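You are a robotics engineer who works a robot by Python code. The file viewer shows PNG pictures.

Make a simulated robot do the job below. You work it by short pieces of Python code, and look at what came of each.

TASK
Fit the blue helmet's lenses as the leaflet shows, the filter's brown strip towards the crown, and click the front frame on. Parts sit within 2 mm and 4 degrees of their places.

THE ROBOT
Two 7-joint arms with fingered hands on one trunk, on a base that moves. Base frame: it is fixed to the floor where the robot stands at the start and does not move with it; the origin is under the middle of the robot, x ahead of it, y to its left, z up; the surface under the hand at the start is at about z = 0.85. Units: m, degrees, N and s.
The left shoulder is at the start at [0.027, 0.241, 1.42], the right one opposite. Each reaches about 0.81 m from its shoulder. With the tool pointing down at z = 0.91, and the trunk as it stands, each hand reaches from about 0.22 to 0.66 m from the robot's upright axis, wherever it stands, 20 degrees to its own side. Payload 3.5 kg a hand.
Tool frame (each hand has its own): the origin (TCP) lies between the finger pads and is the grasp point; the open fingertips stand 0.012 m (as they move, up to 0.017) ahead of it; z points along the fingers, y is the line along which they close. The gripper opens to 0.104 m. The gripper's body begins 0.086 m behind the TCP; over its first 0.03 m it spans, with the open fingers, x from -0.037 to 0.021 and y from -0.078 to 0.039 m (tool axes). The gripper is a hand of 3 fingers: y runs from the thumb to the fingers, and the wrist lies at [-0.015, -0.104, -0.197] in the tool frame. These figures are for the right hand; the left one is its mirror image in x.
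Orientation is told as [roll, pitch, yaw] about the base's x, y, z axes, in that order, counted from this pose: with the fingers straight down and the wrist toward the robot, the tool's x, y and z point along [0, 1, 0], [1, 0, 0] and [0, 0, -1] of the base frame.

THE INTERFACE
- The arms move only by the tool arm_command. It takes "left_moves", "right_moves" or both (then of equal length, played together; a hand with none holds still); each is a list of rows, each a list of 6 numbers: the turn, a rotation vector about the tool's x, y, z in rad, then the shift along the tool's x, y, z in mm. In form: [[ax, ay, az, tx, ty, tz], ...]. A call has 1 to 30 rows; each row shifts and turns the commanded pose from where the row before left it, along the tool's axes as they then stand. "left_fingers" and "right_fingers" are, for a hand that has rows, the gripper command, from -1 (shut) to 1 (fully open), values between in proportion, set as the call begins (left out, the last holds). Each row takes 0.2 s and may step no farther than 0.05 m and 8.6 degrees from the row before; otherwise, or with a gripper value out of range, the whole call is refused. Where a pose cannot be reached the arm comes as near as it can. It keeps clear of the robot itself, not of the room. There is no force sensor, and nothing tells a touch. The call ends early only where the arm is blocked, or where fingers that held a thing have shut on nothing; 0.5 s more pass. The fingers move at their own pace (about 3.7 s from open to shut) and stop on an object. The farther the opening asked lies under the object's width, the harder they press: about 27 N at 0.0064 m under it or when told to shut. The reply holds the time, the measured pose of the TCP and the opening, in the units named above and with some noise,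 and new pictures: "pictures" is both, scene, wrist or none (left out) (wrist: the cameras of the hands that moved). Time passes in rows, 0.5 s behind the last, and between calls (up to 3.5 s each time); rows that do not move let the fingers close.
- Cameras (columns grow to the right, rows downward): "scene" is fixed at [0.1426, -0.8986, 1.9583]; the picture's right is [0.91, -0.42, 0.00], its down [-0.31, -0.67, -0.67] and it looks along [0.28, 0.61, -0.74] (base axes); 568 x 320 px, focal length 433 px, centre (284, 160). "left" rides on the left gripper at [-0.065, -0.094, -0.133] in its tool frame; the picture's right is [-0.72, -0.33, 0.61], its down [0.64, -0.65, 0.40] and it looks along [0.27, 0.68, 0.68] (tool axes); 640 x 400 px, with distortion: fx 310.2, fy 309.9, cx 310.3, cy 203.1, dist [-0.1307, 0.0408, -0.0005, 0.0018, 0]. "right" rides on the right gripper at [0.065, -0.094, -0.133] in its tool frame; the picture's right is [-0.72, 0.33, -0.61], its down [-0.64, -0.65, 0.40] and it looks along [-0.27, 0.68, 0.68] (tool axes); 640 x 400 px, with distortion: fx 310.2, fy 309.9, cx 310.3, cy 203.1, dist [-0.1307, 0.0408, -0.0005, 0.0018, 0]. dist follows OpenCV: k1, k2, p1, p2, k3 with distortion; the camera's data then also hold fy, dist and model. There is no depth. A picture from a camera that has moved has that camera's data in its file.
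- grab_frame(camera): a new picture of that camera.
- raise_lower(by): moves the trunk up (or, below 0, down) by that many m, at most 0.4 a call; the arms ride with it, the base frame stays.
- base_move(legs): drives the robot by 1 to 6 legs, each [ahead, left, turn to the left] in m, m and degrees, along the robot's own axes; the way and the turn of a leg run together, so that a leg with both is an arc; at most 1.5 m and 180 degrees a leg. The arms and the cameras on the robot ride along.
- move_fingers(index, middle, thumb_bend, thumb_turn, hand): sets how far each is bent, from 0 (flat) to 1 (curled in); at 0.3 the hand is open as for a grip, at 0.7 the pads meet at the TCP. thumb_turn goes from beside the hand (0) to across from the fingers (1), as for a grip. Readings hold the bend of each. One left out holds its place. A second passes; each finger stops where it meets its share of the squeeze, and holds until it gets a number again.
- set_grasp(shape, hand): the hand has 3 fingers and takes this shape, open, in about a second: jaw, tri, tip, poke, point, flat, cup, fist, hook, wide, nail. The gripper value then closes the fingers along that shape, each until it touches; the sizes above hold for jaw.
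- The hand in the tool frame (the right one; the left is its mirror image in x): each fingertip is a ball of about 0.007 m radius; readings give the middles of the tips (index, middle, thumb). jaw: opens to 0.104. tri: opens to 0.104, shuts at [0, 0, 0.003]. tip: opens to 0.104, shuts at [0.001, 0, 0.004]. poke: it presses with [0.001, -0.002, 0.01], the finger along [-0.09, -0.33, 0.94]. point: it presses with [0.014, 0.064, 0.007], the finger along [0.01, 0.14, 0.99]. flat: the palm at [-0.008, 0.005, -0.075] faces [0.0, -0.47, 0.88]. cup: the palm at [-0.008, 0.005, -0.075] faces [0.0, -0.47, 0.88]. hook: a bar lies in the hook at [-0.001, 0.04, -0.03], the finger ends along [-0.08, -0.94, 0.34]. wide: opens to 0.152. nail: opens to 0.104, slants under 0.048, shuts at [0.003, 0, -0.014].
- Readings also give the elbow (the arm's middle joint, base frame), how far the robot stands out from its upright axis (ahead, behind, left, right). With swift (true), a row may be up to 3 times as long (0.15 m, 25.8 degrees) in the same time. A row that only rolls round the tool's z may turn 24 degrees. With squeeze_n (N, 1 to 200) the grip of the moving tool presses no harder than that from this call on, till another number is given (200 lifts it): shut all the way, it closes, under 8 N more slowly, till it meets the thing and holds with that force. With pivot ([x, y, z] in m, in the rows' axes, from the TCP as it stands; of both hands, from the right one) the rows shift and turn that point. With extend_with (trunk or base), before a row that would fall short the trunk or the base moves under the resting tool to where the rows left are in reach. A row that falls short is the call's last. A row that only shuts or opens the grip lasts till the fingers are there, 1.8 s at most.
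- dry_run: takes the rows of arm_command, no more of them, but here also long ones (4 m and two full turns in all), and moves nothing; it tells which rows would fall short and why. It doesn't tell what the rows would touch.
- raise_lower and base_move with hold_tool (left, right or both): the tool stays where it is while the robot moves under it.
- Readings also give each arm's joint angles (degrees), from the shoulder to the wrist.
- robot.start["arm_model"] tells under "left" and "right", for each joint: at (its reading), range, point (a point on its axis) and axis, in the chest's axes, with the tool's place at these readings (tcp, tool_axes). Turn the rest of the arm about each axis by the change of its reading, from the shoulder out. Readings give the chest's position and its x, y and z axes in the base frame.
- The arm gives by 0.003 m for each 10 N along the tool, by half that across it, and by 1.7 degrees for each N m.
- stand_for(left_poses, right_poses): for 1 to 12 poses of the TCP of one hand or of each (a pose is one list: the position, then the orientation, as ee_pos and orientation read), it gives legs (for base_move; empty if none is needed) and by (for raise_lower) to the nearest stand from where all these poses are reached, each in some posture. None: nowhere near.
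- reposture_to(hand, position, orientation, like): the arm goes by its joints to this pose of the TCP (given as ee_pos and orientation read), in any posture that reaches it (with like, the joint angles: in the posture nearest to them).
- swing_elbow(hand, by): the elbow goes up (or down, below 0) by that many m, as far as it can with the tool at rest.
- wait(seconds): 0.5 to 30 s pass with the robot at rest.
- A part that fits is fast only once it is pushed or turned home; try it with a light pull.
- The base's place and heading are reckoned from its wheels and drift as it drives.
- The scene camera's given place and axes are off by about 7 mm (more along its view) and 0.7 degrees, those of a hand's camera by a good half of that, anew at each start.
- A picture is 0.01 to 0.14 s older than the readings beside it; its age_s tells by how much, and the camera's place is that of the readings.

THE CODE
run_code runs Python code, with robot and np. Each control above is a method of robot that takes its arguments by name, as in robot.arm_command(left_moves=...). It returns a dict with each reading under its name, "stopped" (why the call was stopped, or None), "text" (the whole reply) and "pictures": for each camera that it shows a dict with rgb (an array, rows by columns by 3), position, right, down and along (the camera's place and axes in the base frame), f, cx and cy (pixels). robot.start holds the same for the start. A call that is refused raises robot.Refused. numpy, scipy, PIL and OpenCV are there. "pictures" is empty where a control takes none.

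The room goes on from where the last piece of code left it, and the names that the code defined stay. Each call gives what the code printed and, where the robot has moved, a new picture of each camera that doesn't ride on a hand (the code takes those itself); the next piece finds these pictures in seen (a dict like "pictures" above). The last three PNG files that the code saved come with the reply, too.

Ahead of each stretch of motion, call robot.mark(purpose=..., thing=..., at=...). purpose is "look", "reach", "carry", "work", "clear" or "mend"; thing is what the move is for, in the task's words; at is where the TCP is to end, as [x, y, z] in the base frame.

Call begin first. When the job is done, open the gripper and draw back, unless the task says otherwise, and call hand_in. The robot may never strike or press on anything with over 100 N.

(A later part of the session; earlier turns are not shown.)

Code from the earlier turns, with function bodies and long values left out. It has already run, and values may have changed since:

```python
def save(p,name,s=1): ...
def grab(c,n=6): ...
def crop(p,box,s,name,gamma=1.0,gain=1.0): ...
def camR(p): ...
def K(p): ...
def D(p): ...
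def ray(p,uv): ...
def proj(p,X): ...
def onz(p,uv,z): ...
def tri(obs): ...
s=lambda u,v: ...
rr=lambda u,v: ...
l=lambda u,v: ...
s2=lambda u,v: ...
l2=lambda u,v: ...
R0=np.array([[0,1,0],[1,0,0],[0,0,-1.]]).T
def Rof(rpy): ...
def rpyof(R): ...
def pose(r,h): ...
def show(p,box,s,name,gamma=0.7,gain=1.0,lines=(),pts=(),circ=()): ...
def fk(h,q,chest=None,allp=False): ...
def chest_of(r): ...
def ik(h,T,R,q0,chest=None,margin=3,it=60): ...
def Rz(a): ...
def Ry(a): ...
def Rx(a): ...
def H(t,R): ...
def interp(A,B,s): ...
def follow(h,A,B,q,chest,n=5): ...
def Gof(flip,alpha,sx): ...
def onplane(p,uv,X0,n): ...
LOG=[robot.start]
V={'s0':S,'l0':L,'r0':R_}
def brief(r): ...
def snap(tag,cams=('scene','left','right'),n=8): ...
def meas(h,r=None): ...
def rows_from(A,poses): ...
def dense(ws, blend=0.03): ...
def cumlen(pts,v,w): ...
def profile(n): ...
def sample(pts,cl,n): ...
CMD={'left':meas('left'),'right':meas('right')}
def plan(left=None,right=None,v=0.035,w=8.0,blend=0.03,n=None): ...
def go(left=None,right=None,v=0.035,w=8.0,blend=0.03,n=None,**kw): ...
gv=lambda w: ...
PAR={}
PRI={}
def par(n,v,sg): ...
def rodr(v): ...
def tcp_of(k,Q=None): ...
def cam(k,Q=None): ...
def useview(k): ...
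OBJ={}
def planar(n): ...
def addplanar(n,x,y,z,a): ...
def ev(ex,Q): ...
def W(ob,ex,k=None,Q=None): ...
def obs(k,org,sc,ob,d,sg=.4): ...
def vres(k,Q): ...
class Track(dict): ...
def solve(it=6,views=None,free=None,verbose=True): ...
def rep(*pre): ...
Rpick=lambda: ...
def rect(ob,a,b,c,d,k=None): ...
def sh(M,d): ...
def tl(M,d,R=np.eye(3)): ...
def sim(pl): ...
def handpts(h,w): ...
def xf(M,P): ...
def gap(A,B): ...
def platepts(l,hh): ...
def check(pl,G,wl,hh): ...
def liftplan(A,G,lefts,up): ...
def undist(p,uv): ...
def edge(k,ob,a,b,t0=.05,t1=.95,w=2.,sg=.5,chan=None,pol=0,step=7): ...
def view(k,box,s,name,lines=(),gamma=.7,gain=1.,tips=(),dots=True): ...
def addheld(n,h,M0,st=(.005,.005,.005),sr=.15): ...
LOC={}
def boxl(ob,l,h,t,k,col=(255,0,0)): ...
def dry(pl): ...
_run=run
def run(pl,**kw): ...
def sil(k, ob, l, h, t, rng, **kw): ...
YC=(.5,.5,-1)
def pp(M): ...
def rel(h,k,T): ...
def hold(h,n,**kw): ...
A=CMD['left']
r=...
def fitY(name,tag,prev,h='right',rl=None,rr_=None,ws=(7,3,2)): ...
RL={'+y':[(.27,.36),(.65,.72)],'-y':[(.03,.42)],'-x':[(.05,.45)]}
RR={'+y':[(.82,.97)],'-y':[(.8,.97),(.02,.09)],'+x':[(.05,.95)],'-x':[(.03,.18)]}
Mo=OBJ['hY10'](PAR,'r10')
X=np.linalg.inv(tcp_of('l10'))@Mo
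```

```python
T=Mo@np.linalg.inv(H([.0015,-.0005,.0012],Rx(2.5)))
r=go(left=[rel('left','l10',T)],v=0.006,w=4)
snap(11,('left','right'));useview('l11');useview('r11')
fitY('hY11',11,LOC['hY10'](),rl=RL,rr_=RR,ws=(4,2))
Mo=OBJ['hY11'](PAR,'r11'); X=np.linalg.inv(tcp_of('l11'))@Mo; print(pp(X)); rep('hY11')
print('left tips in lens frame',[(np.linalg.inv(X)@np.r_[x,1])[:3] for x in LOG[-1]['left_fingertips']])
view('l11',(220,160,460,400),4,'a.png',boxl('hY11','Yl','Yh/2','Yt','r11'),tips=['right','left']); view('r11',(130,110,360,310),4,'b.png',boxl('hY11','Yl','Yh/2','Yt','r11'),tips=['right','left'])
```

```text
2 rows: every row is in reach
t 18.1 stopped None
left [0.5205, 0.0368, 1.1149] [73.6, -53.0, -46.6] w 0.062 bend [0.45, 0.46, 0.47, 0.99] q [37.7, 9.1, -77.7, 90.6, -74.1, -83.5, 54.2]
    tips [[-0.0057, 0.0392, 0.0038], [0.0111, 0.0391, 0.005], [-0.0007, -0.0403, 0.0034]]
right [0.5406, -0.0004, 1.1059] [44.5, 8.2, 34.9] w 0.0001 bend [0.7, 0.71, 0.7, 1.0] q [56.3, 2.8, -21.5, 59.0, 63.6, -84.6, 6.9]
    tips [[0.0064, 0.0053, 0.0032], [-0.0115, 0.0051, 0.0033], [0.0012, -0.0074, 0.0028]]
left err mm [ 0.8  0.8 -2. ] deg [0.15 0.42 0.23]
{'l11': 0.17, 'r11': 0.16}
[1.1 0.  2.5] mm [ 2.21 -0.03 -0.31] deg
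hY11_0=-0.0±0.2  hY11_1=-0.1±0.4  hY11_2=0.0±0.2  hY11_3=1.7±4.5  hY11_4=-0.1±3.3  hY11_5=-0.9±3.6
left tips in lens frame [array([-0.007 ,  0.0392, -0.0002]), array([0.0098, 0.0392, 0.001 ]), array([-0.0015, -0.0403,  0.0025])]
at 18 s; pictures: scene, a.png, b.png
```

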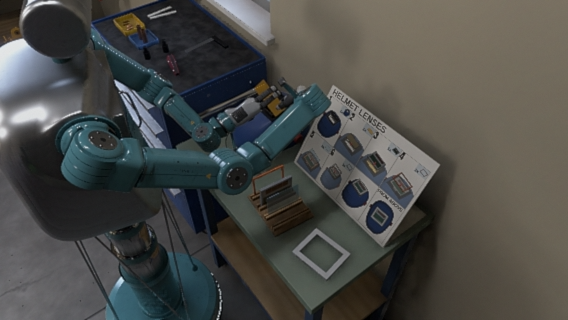

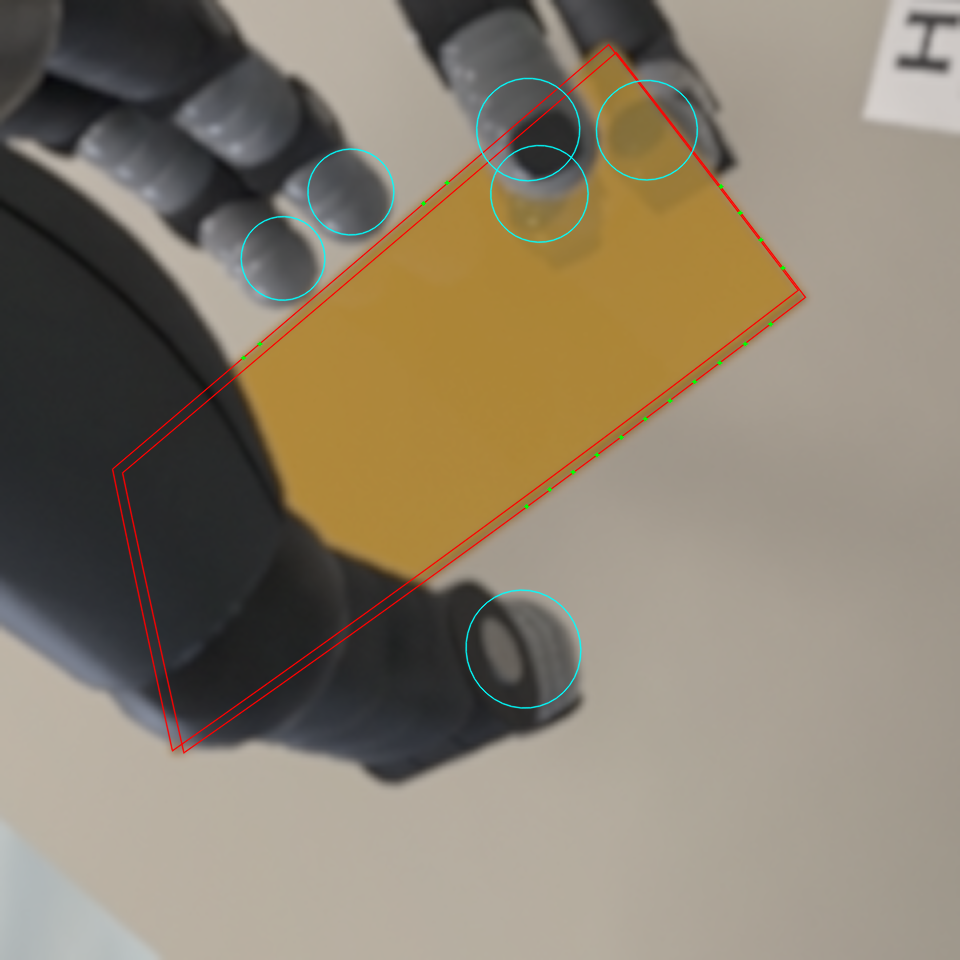

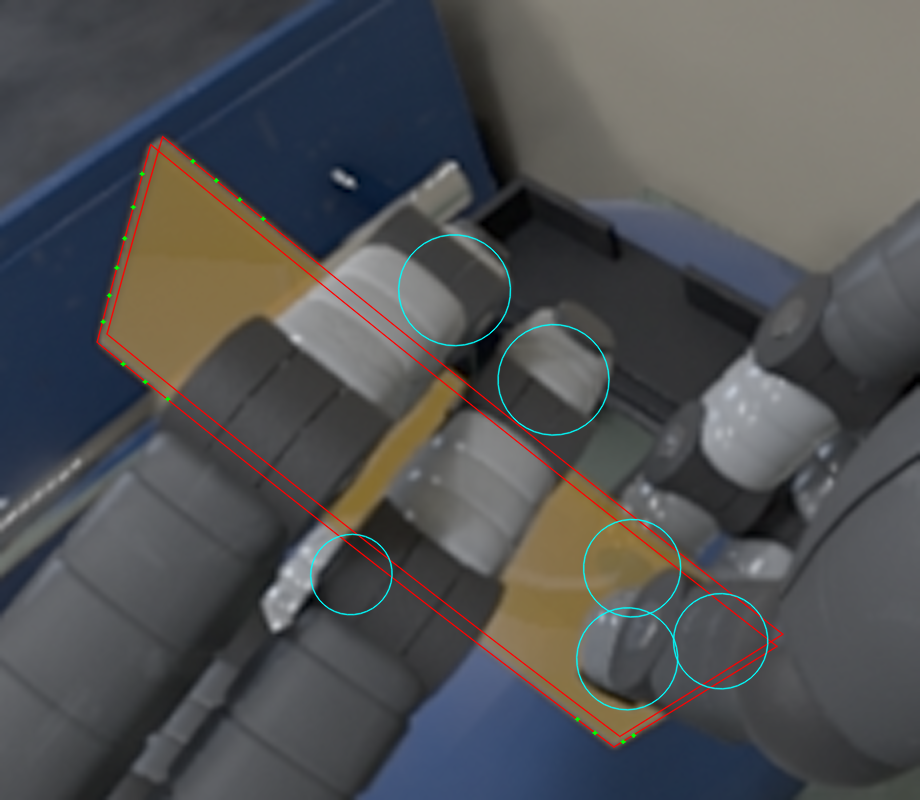

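```python
A=tl(CMD['left'],[0,0,.0012])
r=_run({'left':[A]*5},left_fingers=gv(.044),squeeze_n=7)
snap(12,('left','right'));useview('l12');useview('r12')
fitY('hY12',12,LOC['hY11'](),rl=RL,rr_=RR,ws=(5,3,2))
Mo=OBJ['hY12'](PAR,'r12'); X=np.linalg.inv(tcp_of('l12'))@Mo; print(pp(X)); rep('hY12')
print('left tips in lens frame',[(np.linalg.inv(X)@np.r_[x,1])[:3] for x in LOG[-1]['left_fingertips']])
view('l12',(220,160,460,400),4,'a.png',boxl('hY12','Yl','Yh/2','Yt','r12'),tips=['right','left']); view('r12',(130,110,360,310),4,'b.png',boxl('hY12','Yl','Yh/2','Yt','r12'),tips=['right','left'])
```

```text
t 19.6 stopped None
left [0.5207, 0.0367, 1.1154] [73.5, -53.0, -46.5] w 0.0442 bend [0.53, 0.53, 0.53, 1.0] q [37.8, 9.1, -77.6, 90.4, -74.0, -83.3, 54.3]
    tips [[-0.0059, 0.0289, 0.0044], [0.0109, 0.0293, 0.0039], [-0.0002, -0.0289, 0.002]]
right [0.5405, -0.0004, 1.1057] [44.5, 8.2, 34.9] w 0.0 bend [0.7, 0.7, 0.7, 1.0] q [56.3, 2.8, -21.5, 59.0, 63.5, -84.6, 6.9]
    tips [[0.0057, 0.0056, 0.0049], [-0.0103, 0.0059, 0.0041], [0.0012, -0.0074, 0.0028]]
left err mm [ 0.   0.1 -1.4] deg [0.11 0.47 0.25]
{'l12': 0.16, 'r12': 0.2}
[ 1.1 -0.3 -0.3] mm [1.93 3.59 0.63] deg
hY12_0=-0.1±0.2  hY12_1=0.3±0.4  hY12_2=-2.5±0.2  hY12_3=-3.8±4.3  hY12_4=63.1±3.2  hY12_5=15.1±3.6
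left tips in lens frame [array([-0.0069,  0.0294,  0.0033]), array([0.0099, 0.0296, 0.0038]), array([-0.0018, -0.0285,  0.0032])]
at 20 s; pictures: scene, a.png, b.png
```

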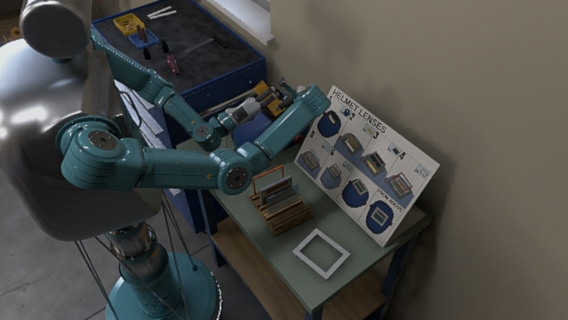

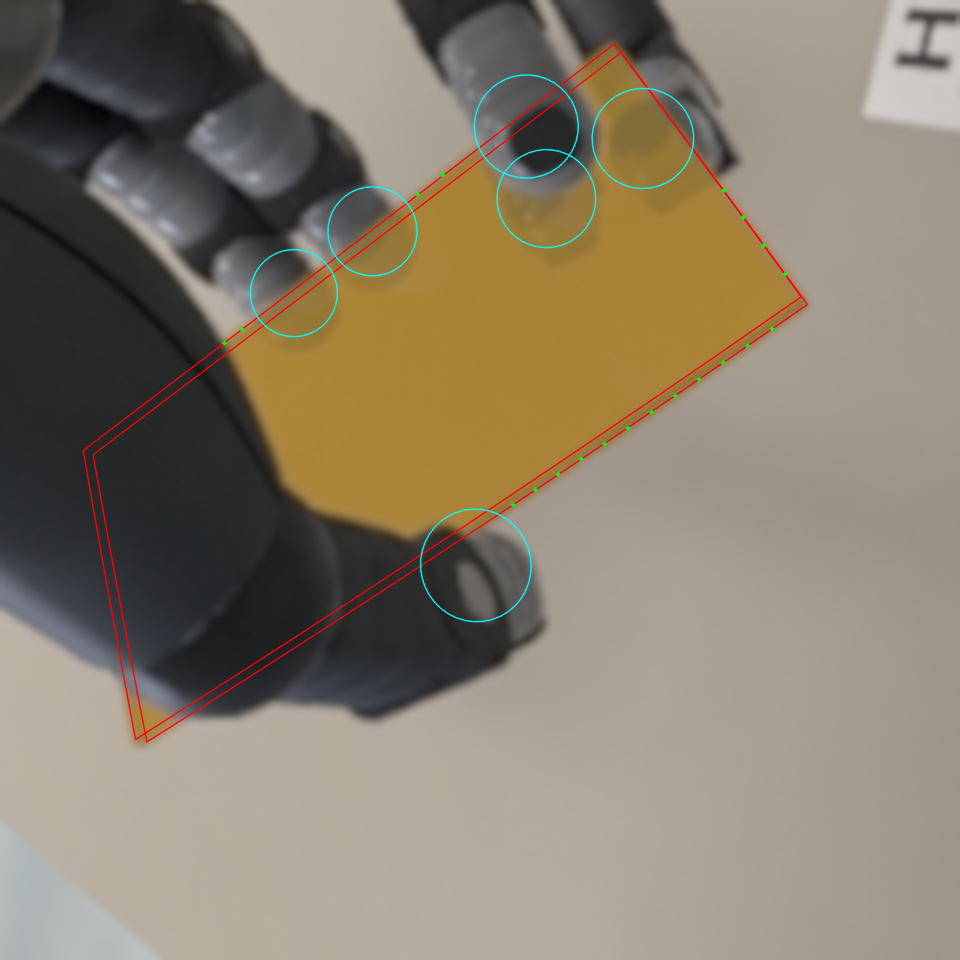

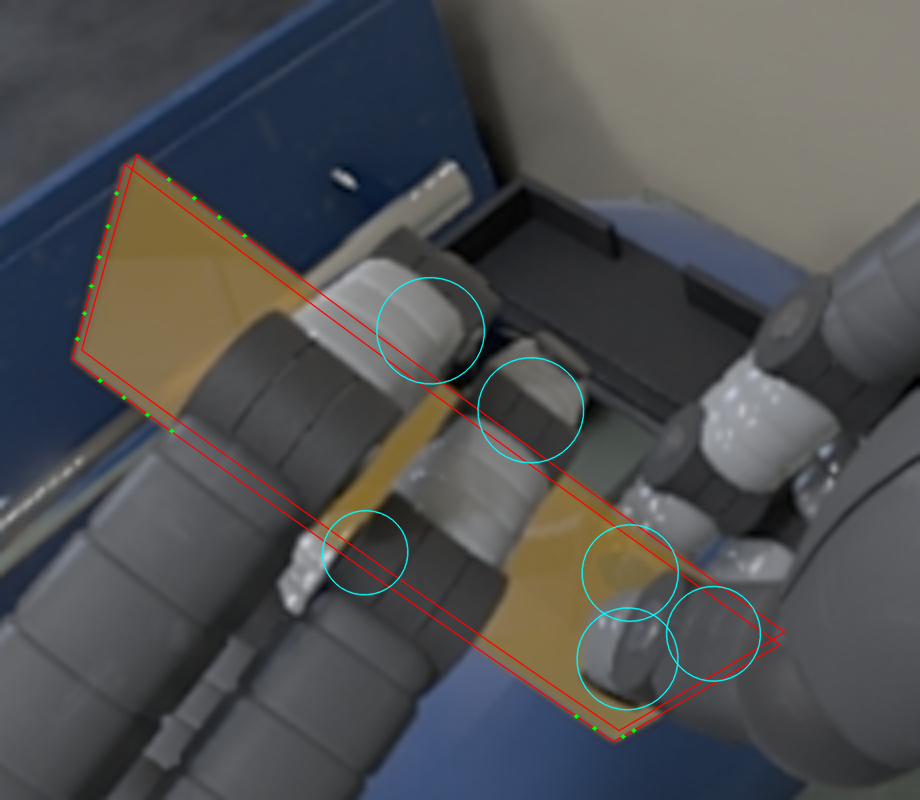

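```python
r=robot.wait(seconds=1.0); brief(r)
snap(13,('left','right'));useview('l13');useview('r13')
fitY('hY13',13,LOC['hY12'](),rl=RL,rr_=RR,ws=(3,2))
Mo=OBJ['hY13'](PAR,'r13'); X=np.linalg.inv(tcp_of('l13'))@Mo; print(pp(X)); rep('hY13')
d=np.abs(V['l13']['rgbf']-V['l12']['rgbf'])*6; crop({'rgbf':d},(220,160,460,400),3,'a.png')
```

```text
t 20.6 stopped None
left [0.5207, 0.0367, 1.1153] [73.5, -53.0, -46.5] w 0.0443 bend [0.53, 0.53, 0.53, 1.0] q [37.8, 9.1, -77.6, 90.4, -74.0, -83.4, 54.3]
    tips [[-0.0059, 0.0289, 0.0044], [0.0109, 0.0284, 0.003], [-0.0003, -0.0301, 0.0025]]
right [0.5406, -0.0004, 1.1058] [44.5, 8.2, 34.9] w 0.0 bend [0.7, 0.7, 0.7, 1.0] q [56.3, 2.8, -21.5, 59.1, 63.5, -84.6, 6.9]
    tips [[0.0057, 0.0056, 0.0049], [-0.0103, 0.0059, 0.0041], [0.0012, -0.0074, 0.0028]]
{'l13': 0.15, 'r13': 0.22}
[ 1.1 -0.5 -0.3] mm [1.88 3.59 0.17] deg
hY13_0=-0.1±0.2  hY13_1=-0.5±0.4  hY13_2=-0.1±0.2  hY13_3=-0.7±4.3  hY13_4=-0.3±3.2  hY13_5=-8.1±3.6
at 21 s; pictures: scene, a.png
```

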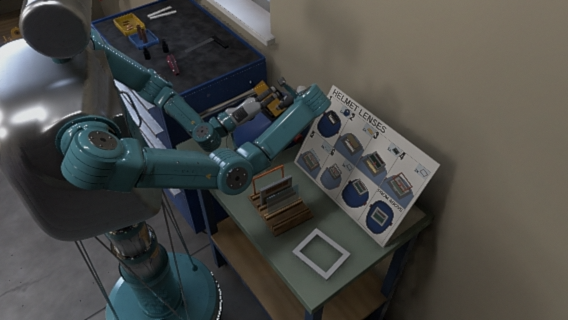

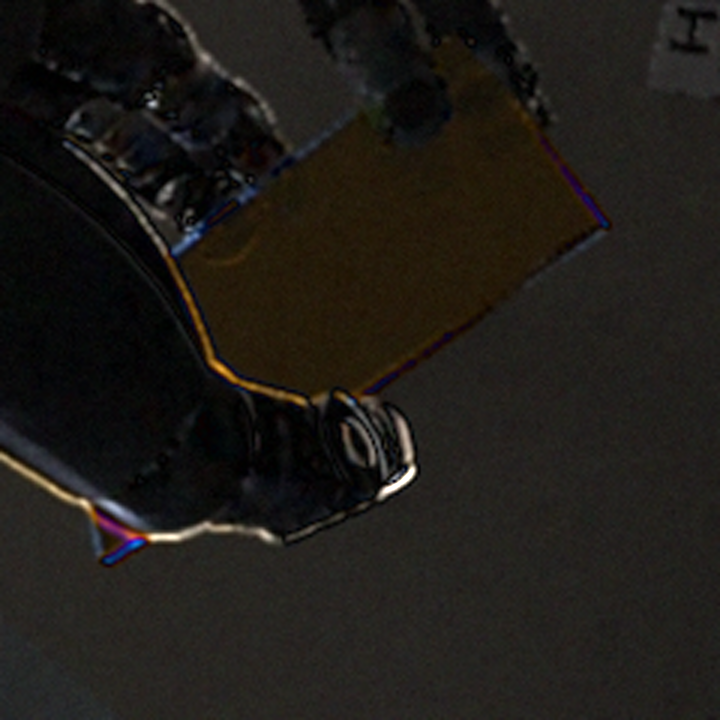

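```python
A=CMD['right']
robot.mark(purpose='clear',thing='yellow inner lens',at=[float(x) for x in tl(A,[-.008,0,-.028])[:3,3]])
r=run({'right':[A,A,A,tl(A,[-.001,0,-.004]),tl(A,[-.004,0,-.014]),tl(A,[-.007,0,-.024]),tl(A,[-.008,0,-.028])]},right_fingers=gv(.022))
snap(14,('left','right'));useview('l14');useview('r14')
RL2={'+y':[(.03,.36),(.67,.72)],'-y':[(.03,.42)],'-x':[(.05,.95)]};RR2={'+y':[(.85,.97),(.03,.2)],'-y':[(.85,.97),(.02,.09)],'+x':[(.05,.95)],'-x':[(.03,.6)]}
fitY('gY14',14,X,'left',rl=RL2,rr_=RR2,ws=(7,3,2))
print(pp(LOC['gY14']())); rep('v_l14','v_r14')
view('l14',(220,130,460,400),4,'a.png',boxl('gY14','Yl','Yh/2','Yt','r14'),tips=['right','left']); view('r14',(110,110,360,310),4,'b.png',boxl('gY14','Yl','Yh/2','Yt','r14'),tips=['right','left'])
```

```text
7 rows: every row is in reach
t 23.5 stopped None
left [0.5206, 0.0366, 1.1152] [73.6, -53.0, -46.6] w 0.0426 bend [0.53, 0.54, 0.53, 1.0] q [37.8, 9.1, -77.6, 90.4, -74.0, -83.3, 54.3]
    tips [[-0.0055, 0.0274, 0.0034], [0.0116, 0.0273, 0.0029], [-0.0003, -0.0301, 0.0025]]
right [0.5573, -0.0201, 1.1205] [44.6, 8.2, 35.0] w 0.0213 bend [0.62, 0.61, 0.62, 1.0] q [60.8, 3.7, -20.3, 53.0, 65.0, -86.0, 3.8]
    tips [[0.0074, 0.0181, 0.0044], [-0.0109, 0.0193, 0.0035], [-0.0001, -0.0188, 0.0033]]
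right err mm [ 0.5 -0.1 -1.3] deg [ 0.03 -0.14 -0.07]
{'l14': 0.47, 'r14': 0.29}
[ 0.7 -1.3 -2.2] mm [1.38 6.03 0.85] deg
v_r14=0.7±1.1  v_l140=0.1±0.4  v_l141=-0.4±0.4  v_l142=-0.4±0.4  v_l143=-0.1±1.2  v_l144=-0.2±1.2  v_l145=0.1±1.2  v_r140=-0.1±0.4  v_r141=0.4±0.4  v_r142=0.4±0.4  v_r143=0.2±1.2  v_r144=0.3±1.2  v_r145=-0.1±1.2
at 23 s; pictures: scene, a.png, b.png
```

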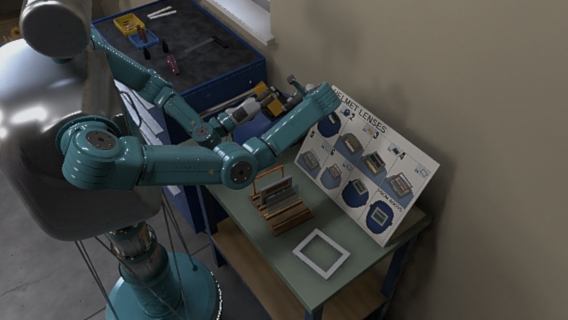

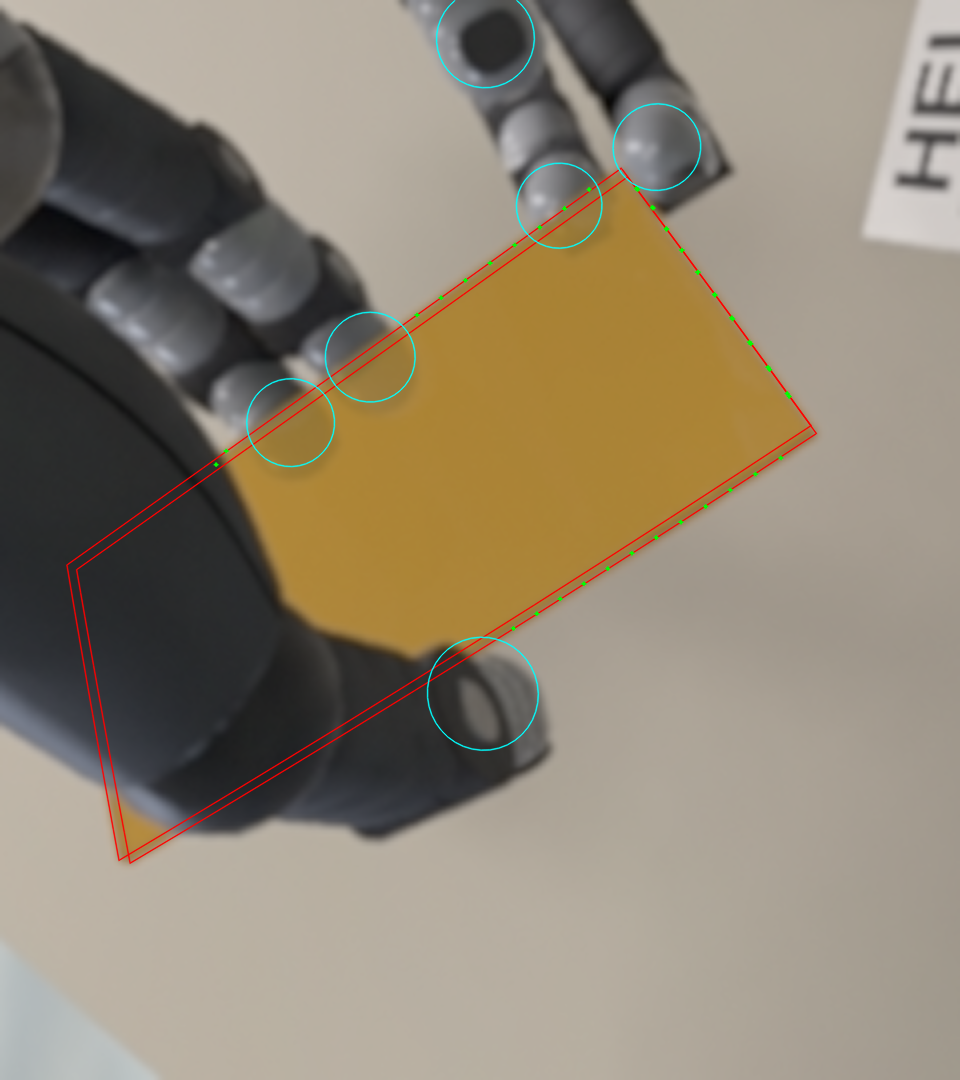

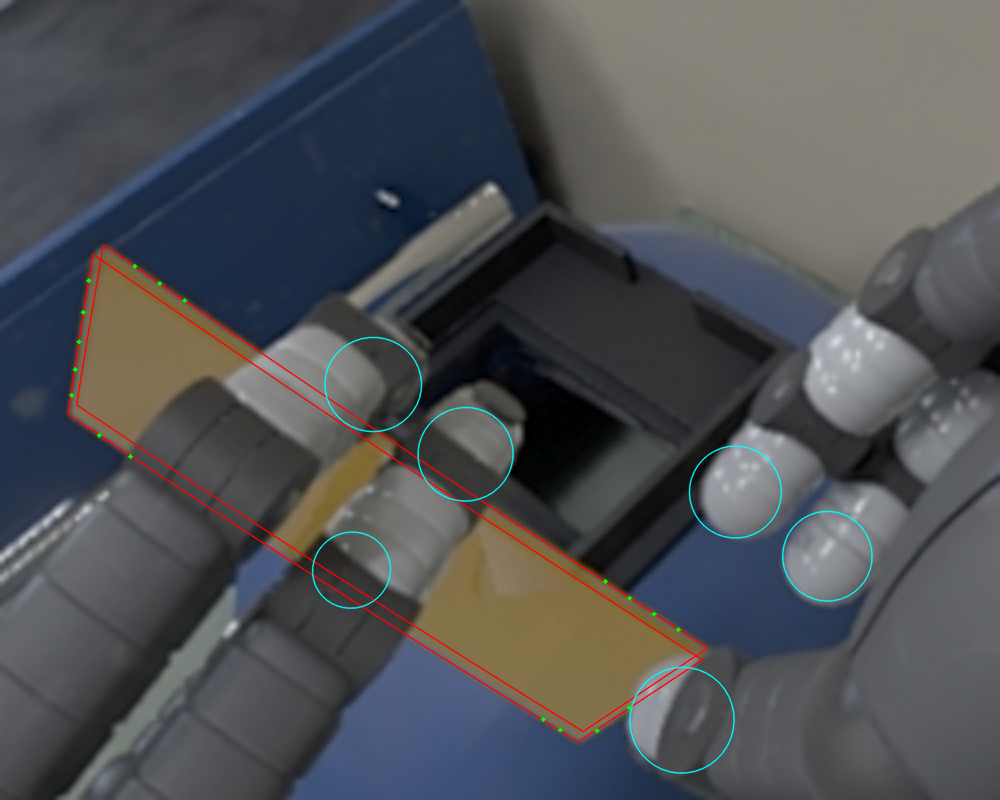

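```python
def pocket_lines():
    R_,Y_=(255,0,0),(255,255,0); o=[]
    for s_ in ('','-'):
        o.append((W('P',f'[(-oa,{s_}nw,wh),(-oa,{s_}ob,wh),(oa,{s_}ob,wh),(oa,{s_}nw,wh),(oa-wt,{s_}nw,wh),(oa-wt,{s_}(ob-wt),wh),(-oa+wt,{s_}(ob-wt),wh),(-oa+wt,{s_}nw,wh),(-oa,{s_}nw,wh),(-oa,{s_}nw,0)]'),R_))
    o.append((rect('P','rx,ry,0','rx,-ry,0','r0,-ry,0','r0,ry,0'),Y_)); o.append((rect('P','ba,bb,0','ba,-bb,0','-ba,-bb,0','-ba,bb,0'),(0,128,255)))
    o.append((rect('P','w1,wy,-rd','w1,-wy,-rd','w0,-wy,-rd','w0,wy,-rd'),(255,0,255)))
    return o
for n,v in dict(ry=.055,r0=-.044,w0=-.039,w1=.003,wy=.048).items(): par(n,v,.005)
PRI['rd']=(.003,.001)
view('r14',(200,150,320,265),9,'a.png',pocket_lines(),gamma=.5); crop(V['r14'],(200,150,320,265),9,'b.png',.6,2)
Gl=LOC['gY14']()
def placeT(Gl,x,y,z,tilt=np.eye(3)): return OBJ['P'](PAR,None)@H([x,y,z],tilt@R0)@np.linalg.inv(Gl)
T=placeT(Gl,-.018,0,.075)
pl=plan(left=[T],v=.025,w=7)
print([(round(gap(xf(a,handpts('left',.045)),xf(CMD['right'],handpts('right',0.021))),3),round(gap(xf(a@Gl,platepts(.054,.0255)),xf(CMD['right'],handpts('right',0.021))),3)) for a in pl['left']]); dry(pl)
```

```text
[(0.025, 0.011), (0.027, 0.012), (0.03, 0.015), (0.035, 0.022), (0.042, 0.031), (0.05, 0.041), (0.06, 0.052), (0.066, 0.063), (0.076, 0.075), (0.088, 0.087), (0.094, 0.097), (0.098, 0.106), (0.104, 0.112), (0.107, 0.116), (0.108, 0.117)]
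15 rows: every row is in reach
at 23 s; pictures: scene, a.png, b.png
```

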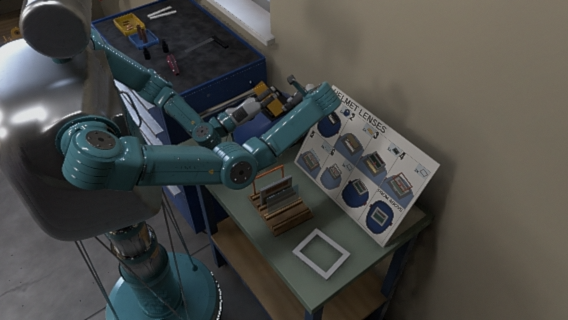

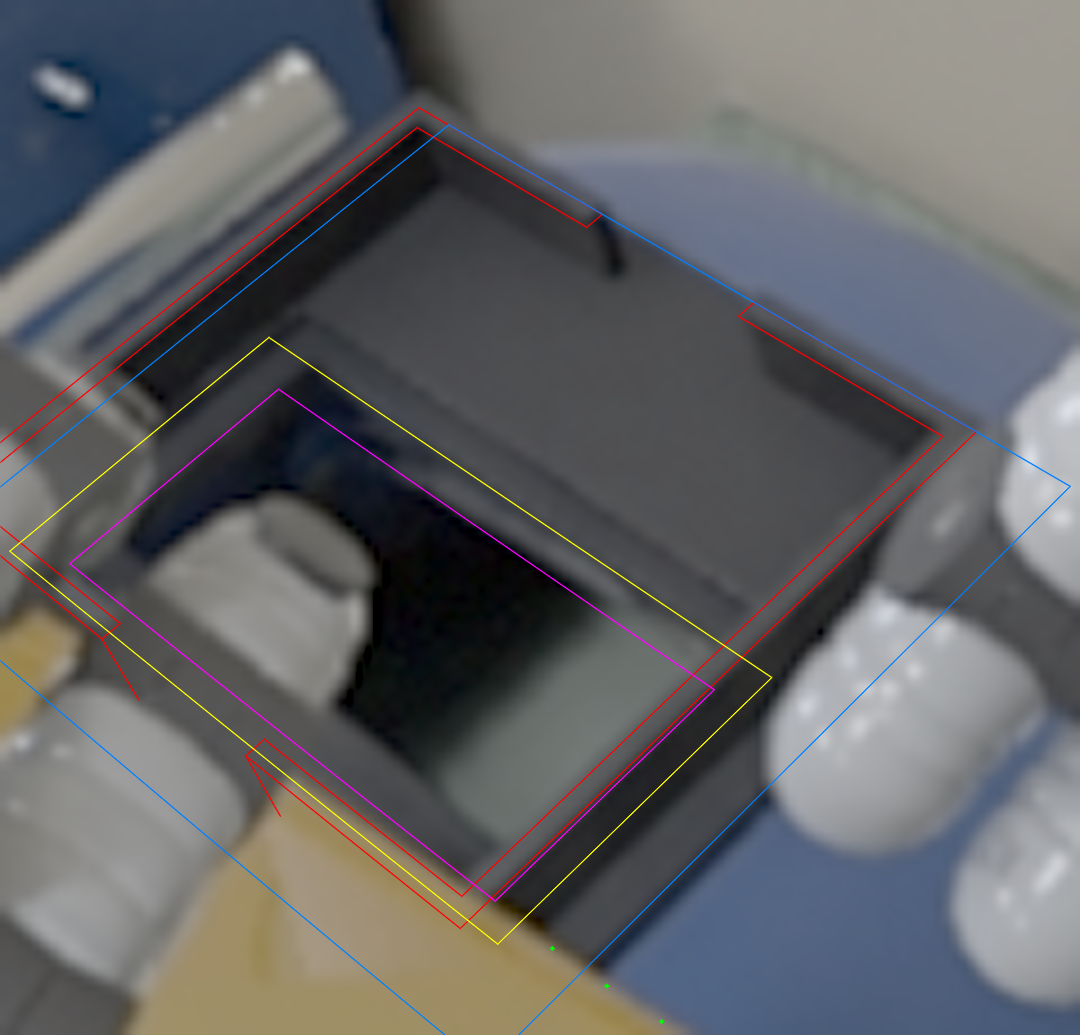

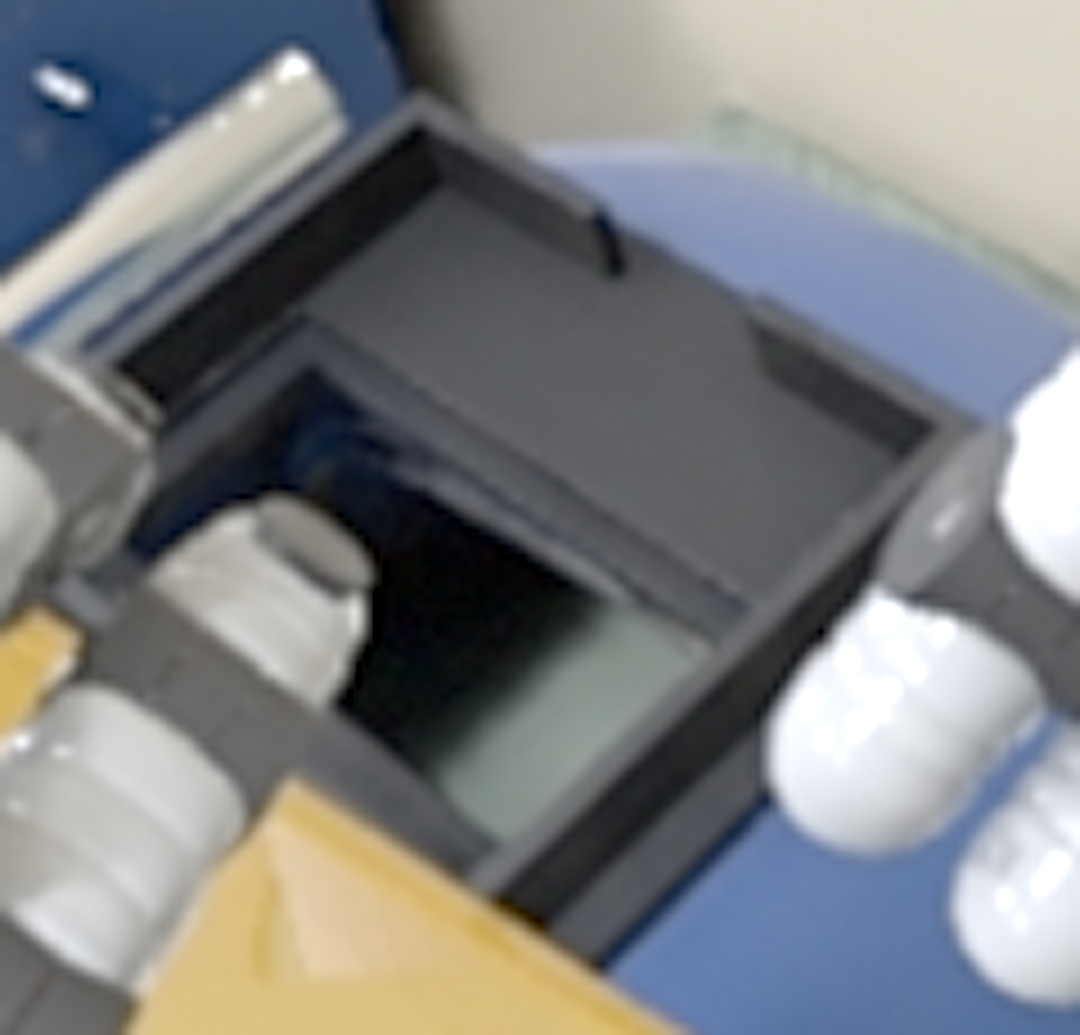

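```python
T=placeT(Gl,-.014,0,.062)
robot.mark(purpose='carry',thing='yellow inner lens',at=[float(x) for x in placeT(Gl,-.014,0,.016)[:3,3]])
r=go(left=[sh(T,[-.004,-.012,.025]),T],v=.025,w=7)
snap(15);useview('l15');useview('r15')
view('l15',(200,110,480,400),4,'a.png',boxl('gY14','Yl','Yh/2','Yt','r15')+pocket_lines(),gamma=.55); view('r15',(150,80,360,290),5,'b.png',boxl('gY14','Yl','Yh/2','Yt','r15')+pocket_lines(),gamma=.55); crop(V['l15'],(260,150,480,380),6,'c.png',.6,1.8)
```

```text
16 rows: every row is in reach
t 27.2 stopped None
left [0.5742, 0.1593, 1.0314] [-5.9, -1.4, 13.6] w 0.0425 bend [0.53, 0.53, 0.53, 1.0] q [39.4, 13.4, -29.2, 92.0, 7.5, -85.8, 43.5]
    tips [[-0.0063, 0.0297, 0.0057], [0.0112, 0.0291, 0.0036], [0.0007, -0.0314, 0.0022]]
right [0.5572, -0.0199, 1.1202] [44.4, 8.2, 35.0] w 0.0213 bend [0.62, 0.61, 0.62, 1.0] q [60.7, 3.7, -20.3, 53.0, 64.9, -86.0, 3.8]
    tips [[0.0074, 0.0181, 0.0044], [-0.0109, 0.0193, 0.0035], [-0.0001, -0.0188, 0.0033]]
left err mm [ 1.  -0.2 -1.2] deg [ 0.15 -0.03 -0.11]
at 27 s; pictures: scene, a.png, b.png, c.png
```

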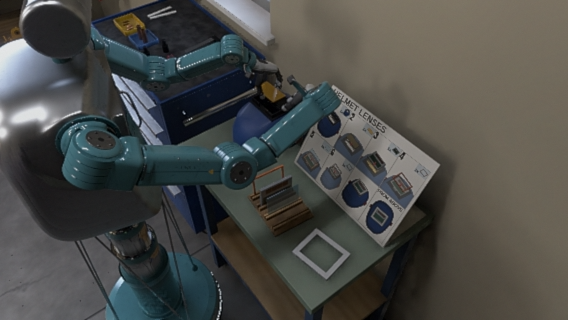

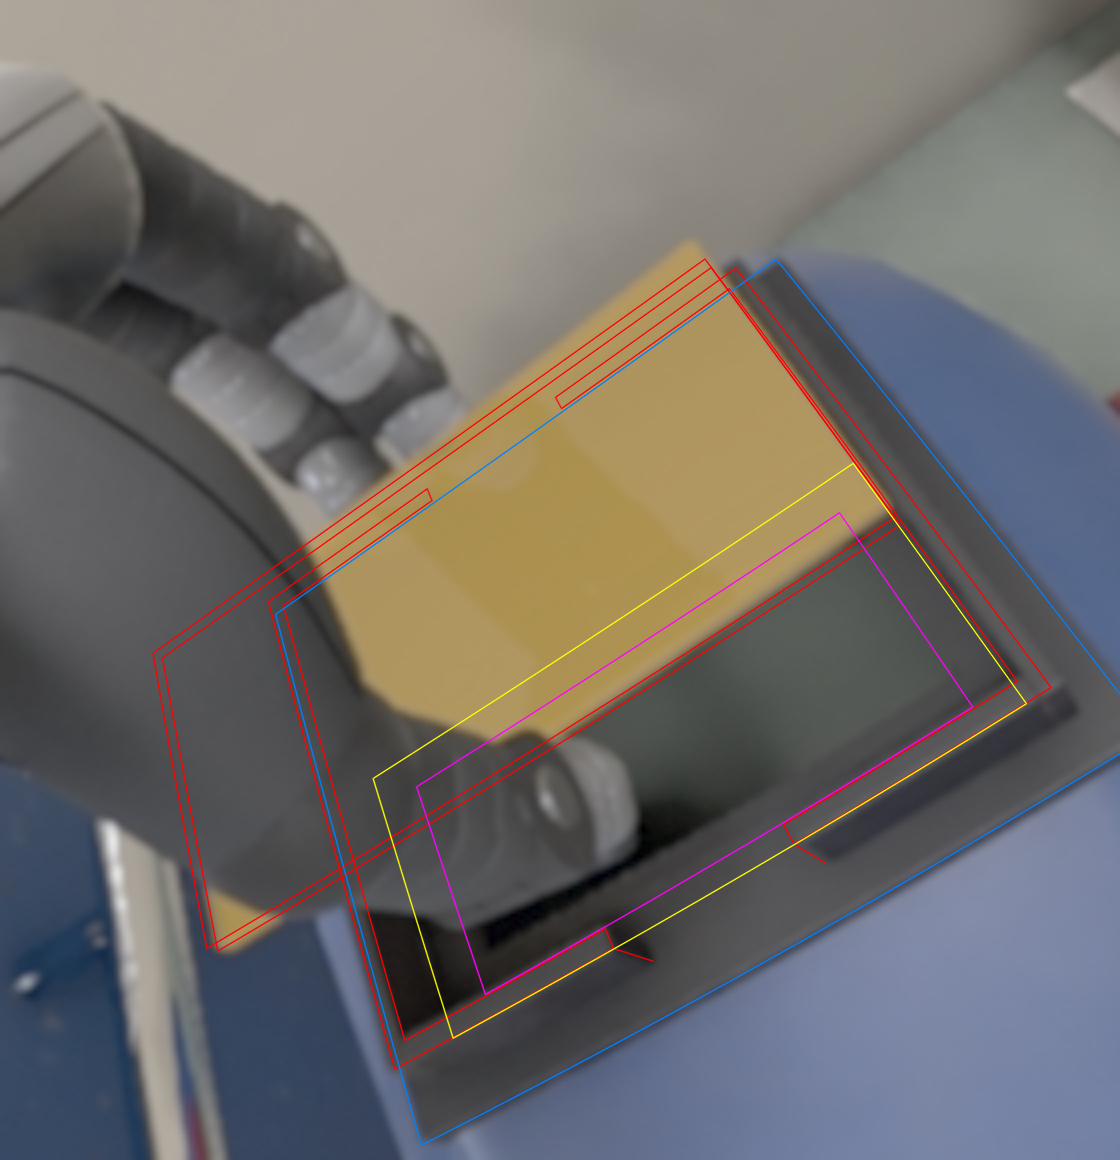

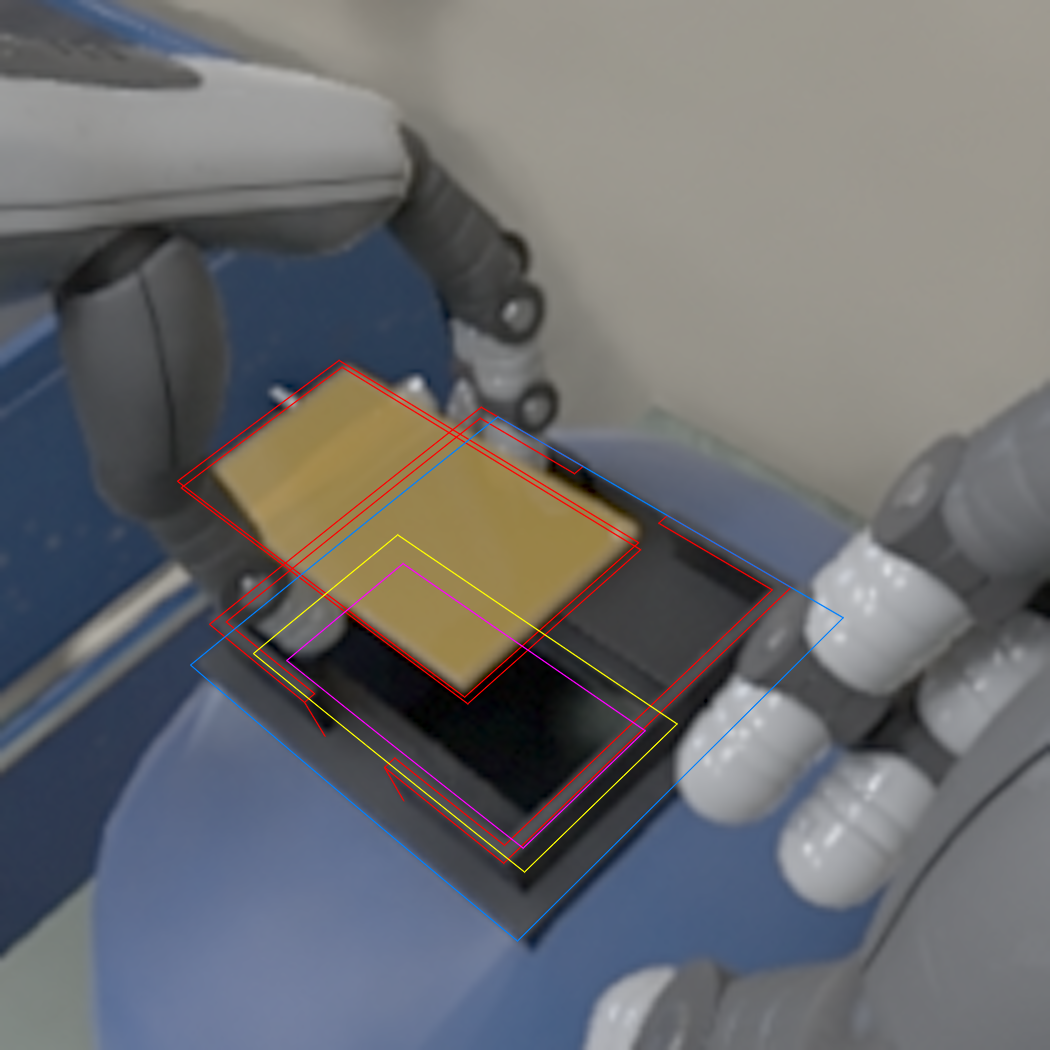

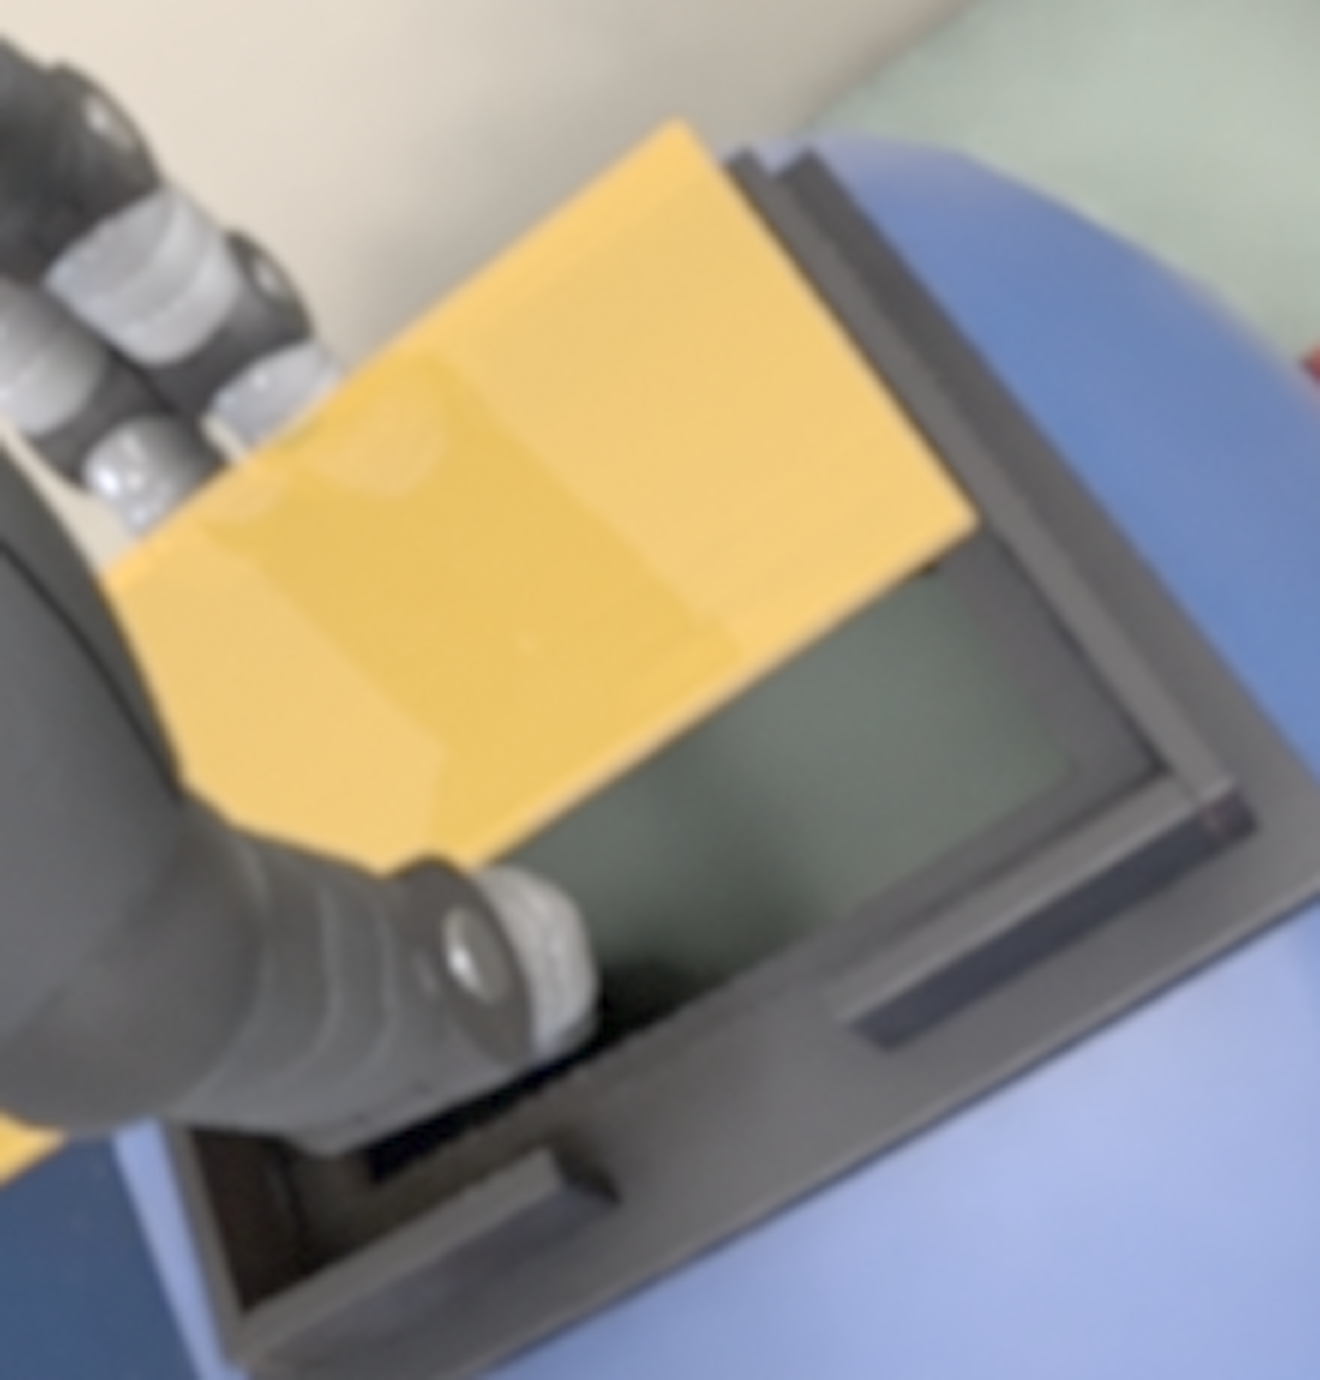

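```python
obs('l15',(260,150),6,'P',{'w0,wy,-rd':(376,1183),'w0,-wy,-rd':(1078,768),'oa,-ob,wh':(746,143),'ba,-bb,0':(810,143),'-oa,-ob,wh':(1231,785),'-oa,-ob,0':(1259,823),'-oa,-nw,wh':(848,1022),'-oa,-nw,0':(888,1053),'-oa,nw,wh':(561,1180),'-oa+wt,nw,wh':(548,1148),'-oa,nw,0':(622,1204),'-oa+wt,ob-wt,wh':(243,1317),'-oa+wt,-ob+wt,wh':(1170,771)},.6)
obs('r14',(200,150),9,'P',{'oa,ob,wh':(420,88),'oa-wt,ob-wt,wh':(418,120),'oa-wt,ob-wt,0':(446,180),'oa-wt,nw,0':(612,281),'oa-wt,-nw,wh':(741,313),'oa-wt,-nw,0':(764,373),'oa-wt,-ob+wt,wh':(936,428),'rx,ry,0':(303,311),'w1,wy,-rd':(316,366)},.6)
solve(5)
kw=dict(chan='sqrt',w=1.5,sg=.6)
def pedges(k,L_):
    for a,b,t0,t1 in L_: edge(k,'P',a,b,t0,t1,**kw)
pedges('l15',[('-ba,-bb,0','ba,-bb,0',.15,.95),('-oa,-ob,wh','-oa,-nw,wh',.1,.9),('-oa,-ob,0','-oa,-nw,0',.1,.9),('-oa+wt,ob-wt,wh','-oa+wt,nw,wh',.05,.9),('-oa,ob,wh','oa,ob,wh',.03,.25),('-oa+wt,ob-wt,wh','oa,ob-wt,wh',.02,.2),('w0,wy,-rd','w0,-wy,-rd',.03,.5),('-oa+wt,-ob+wt,wh','oa,-ob+wt,wh',.03,.3),('-oa,-ob,wh','oa,-ob,wh',.05,.9),('w0,-wy,-rd','w1,-wy,-rd',.1,.6)])
pedges('r14',[('oa-wt,ob-wt,wh','-oa,ob-wt,wh',.03,.62),('oa-wt,ob-wt,0','-oa,ob-wt,0',.03,.35),('oa-wt,ob-wt,0','oa-wt,nw,0',.1,.9),('oa-wt,ob-wt,wh','oa-wt,nw,wh',.1,.9),('oa-wt,-nw,wh','oa-wt,-ob+wt,wh',.1,.9),('oa-wt,-nw,0','oa-wt,-ob+wt,0',.1,.65),('rx,ry,0','rx,-ry,0',.05,.85),('oa,-ob,wh','-oa,-ob,wh',.25,.9),('oa,-ob,0','-oa,-ob,0',.5,.85),('w1,wy,-rd','w0,wy,-rd',.05,.7),('w0,wy,-rd','w0,-wy,-rd',.55,.85)])
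pedges('r5',[('oa-wt,ob-wt,wh','-oa+wt,ob-wt,wh',.05,.95),('oa,-ob,wh','-oa,-ob,wh',.2,.95),('oa,-ob,0','-oa,-ob,0',.25,.95),('oa-wt,ob-wt,0','-oa,ob-wt,0',.03,.35)])
RL3={'+y':[(.03,.36),(.64,.69)],'-y':[(.03,.42),(.93,.99)],'-x':[(.05,.95)]};RR3={'+y':[(.03,.3),(.8,.97)],'-y':[(.02,.35)],'+x':[(.35,.95)],'-x':[(.03,.97)]}
fitY('gY15',15,Gl,'left',rl=RL3,rr_=RR3,ws=(8,3,2))
solve(6); rep('m_','P','o','w','b','n','r','gY15','v_l15','v_r15','Yt')
Gl=LOC['gY15'](); print(pp(Gl))
view('l15',(260,150,500,400),5,'a.png',boxl('gY15','Yl','Yh/2','Yt','r15')+pocket_lines(),gamma=.55); view('r14',(200,150,320,265),9,'b.png',pocket_lines(),gamma=.5)
a=V['l15']['rgbf']; crop({'rgbf':np.clip((a-8)*6,0,255)},(285,255,475,385),7,'c.png',1)
```

```text
{'l0': 0.86, 'l10': 0.18, 'l11': 0.16, 'l12': 0.15, 'l13': 0.13, 'l14': 0.45, 'l15': 1.53, 'l2': 0.76, 'l5': 1.1, 'l6': 0.22, 'l7': 0.26, 'l9': 0.57, 'r0': 0.68, 'r1': 0.55, 'r10': 0.25, 'r11': 0.17, 'r12': 0.19, 'r13': 0.22, 'r14': 0.55, 'r2': 1.05, 'r5': 0.83, 'r6': 0.59, 'r7': 0.97, 'r9': 0.24, 's0': 0.56, 's1': 0.53}
{'l15': 1.04, 'r15': 0.39}
{'l0': 0.89, 'l10': 0.17, 'l11': 0.16, 'l12': 0.15, 'l13': 0.13, 'l14': 0.45, 'l15': 0.99, 'l2': 0.75, 'l5': 1.12, 'l6': 0.21, 'l7': 0.26, 'l9': 0.56, 'r0': 0.69, 'r1': 0.55, 'r10': 0.25, 'r11': 0.18, 'r12': 0.2, 'r13': 0.22, 'r14': 0.47, 'r15': 0.38, 'r2': 1.06, 'r5': 0.74, 'r6': 0.6, 'r7': 0.97, 'r9': 0.24, 's0': 0.56, 's1': 0.52}
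m_scene0=1.3±5.9  m_scene1=4.4±5.5  m_scene2=-9.6±3.7  m_scene3=-4.1±4.0  m_scene4=-4.1±4.3  m_scene5=4.1±3.2  m_left0=0.2±0.6  m_left1=1.2±0.5  m_left2=-2.4±0.5  m_left3=-0.0±1.7  m_left4=-3.7±1.6  m_left5=-8.0±1.4  m_right0=3.4±0.5  m_right1=-0.9±0.5  m_right2=-3.9±0.5  m_right3=-4.2±1.4  m_right4=-1.4±1.2  m_right5=3.1±1.2  Px=586.5±0.5  Py=161.9±0.6  Pz=974.0±0.6  Pa=219.1±1.9  rl=65.7±0.1  rh=15.8±0.3  oa=49.1±0.2  ob=59.6±0.2  wt=4.0±0.1  wh=14.7±0.2  ba=57.2±0.4  bb=66.5±0.2  nw=16.3±0.1  rx=13.5±0.4  rd=4.2±0.6  v_r15=-0.6±0.9  Yt=1.1±0.1  wA0=727.5±0.9  wA1=13.5±0.7  wA2=1115.2±0.6  wB0=580.8±0.8  wB1=-18.7±0.7  wB2=854.9±1.3  ry=53.7±1.2  r0=-44.0±0.0  w0=-34.2±0.3  w1=8.3±0.9  wy=47.3±0.2  v_l150=0.2±0.4  v_l151=0.5±0.4  v_l152=-0.6±0.4  v_l153=-0.3±1.2  v_l154=-0.1±1.2  v_l155=0.2±1.1  v_r150=-0.0±0.4  v_r151=-0.1±0.5  v_r152=-0.1±0.4  v_r153=-0.1±1.2  v_r154=0.1±1.2  v_r155=-0.0±1.2  gY15_0=-1.3±0.4  gY15_1=1.3±0.7  gY15_2=-1.4±0.8  gY15_3=-8.5±9.4  gY15_4=-67.1±4.5  gY15_5=2.2±3.1
[-0.7 -0.  -3.4] mm [0.93 2.18 0.96] deg
at 27 s; pictures: a.png, b.png, c.png
```

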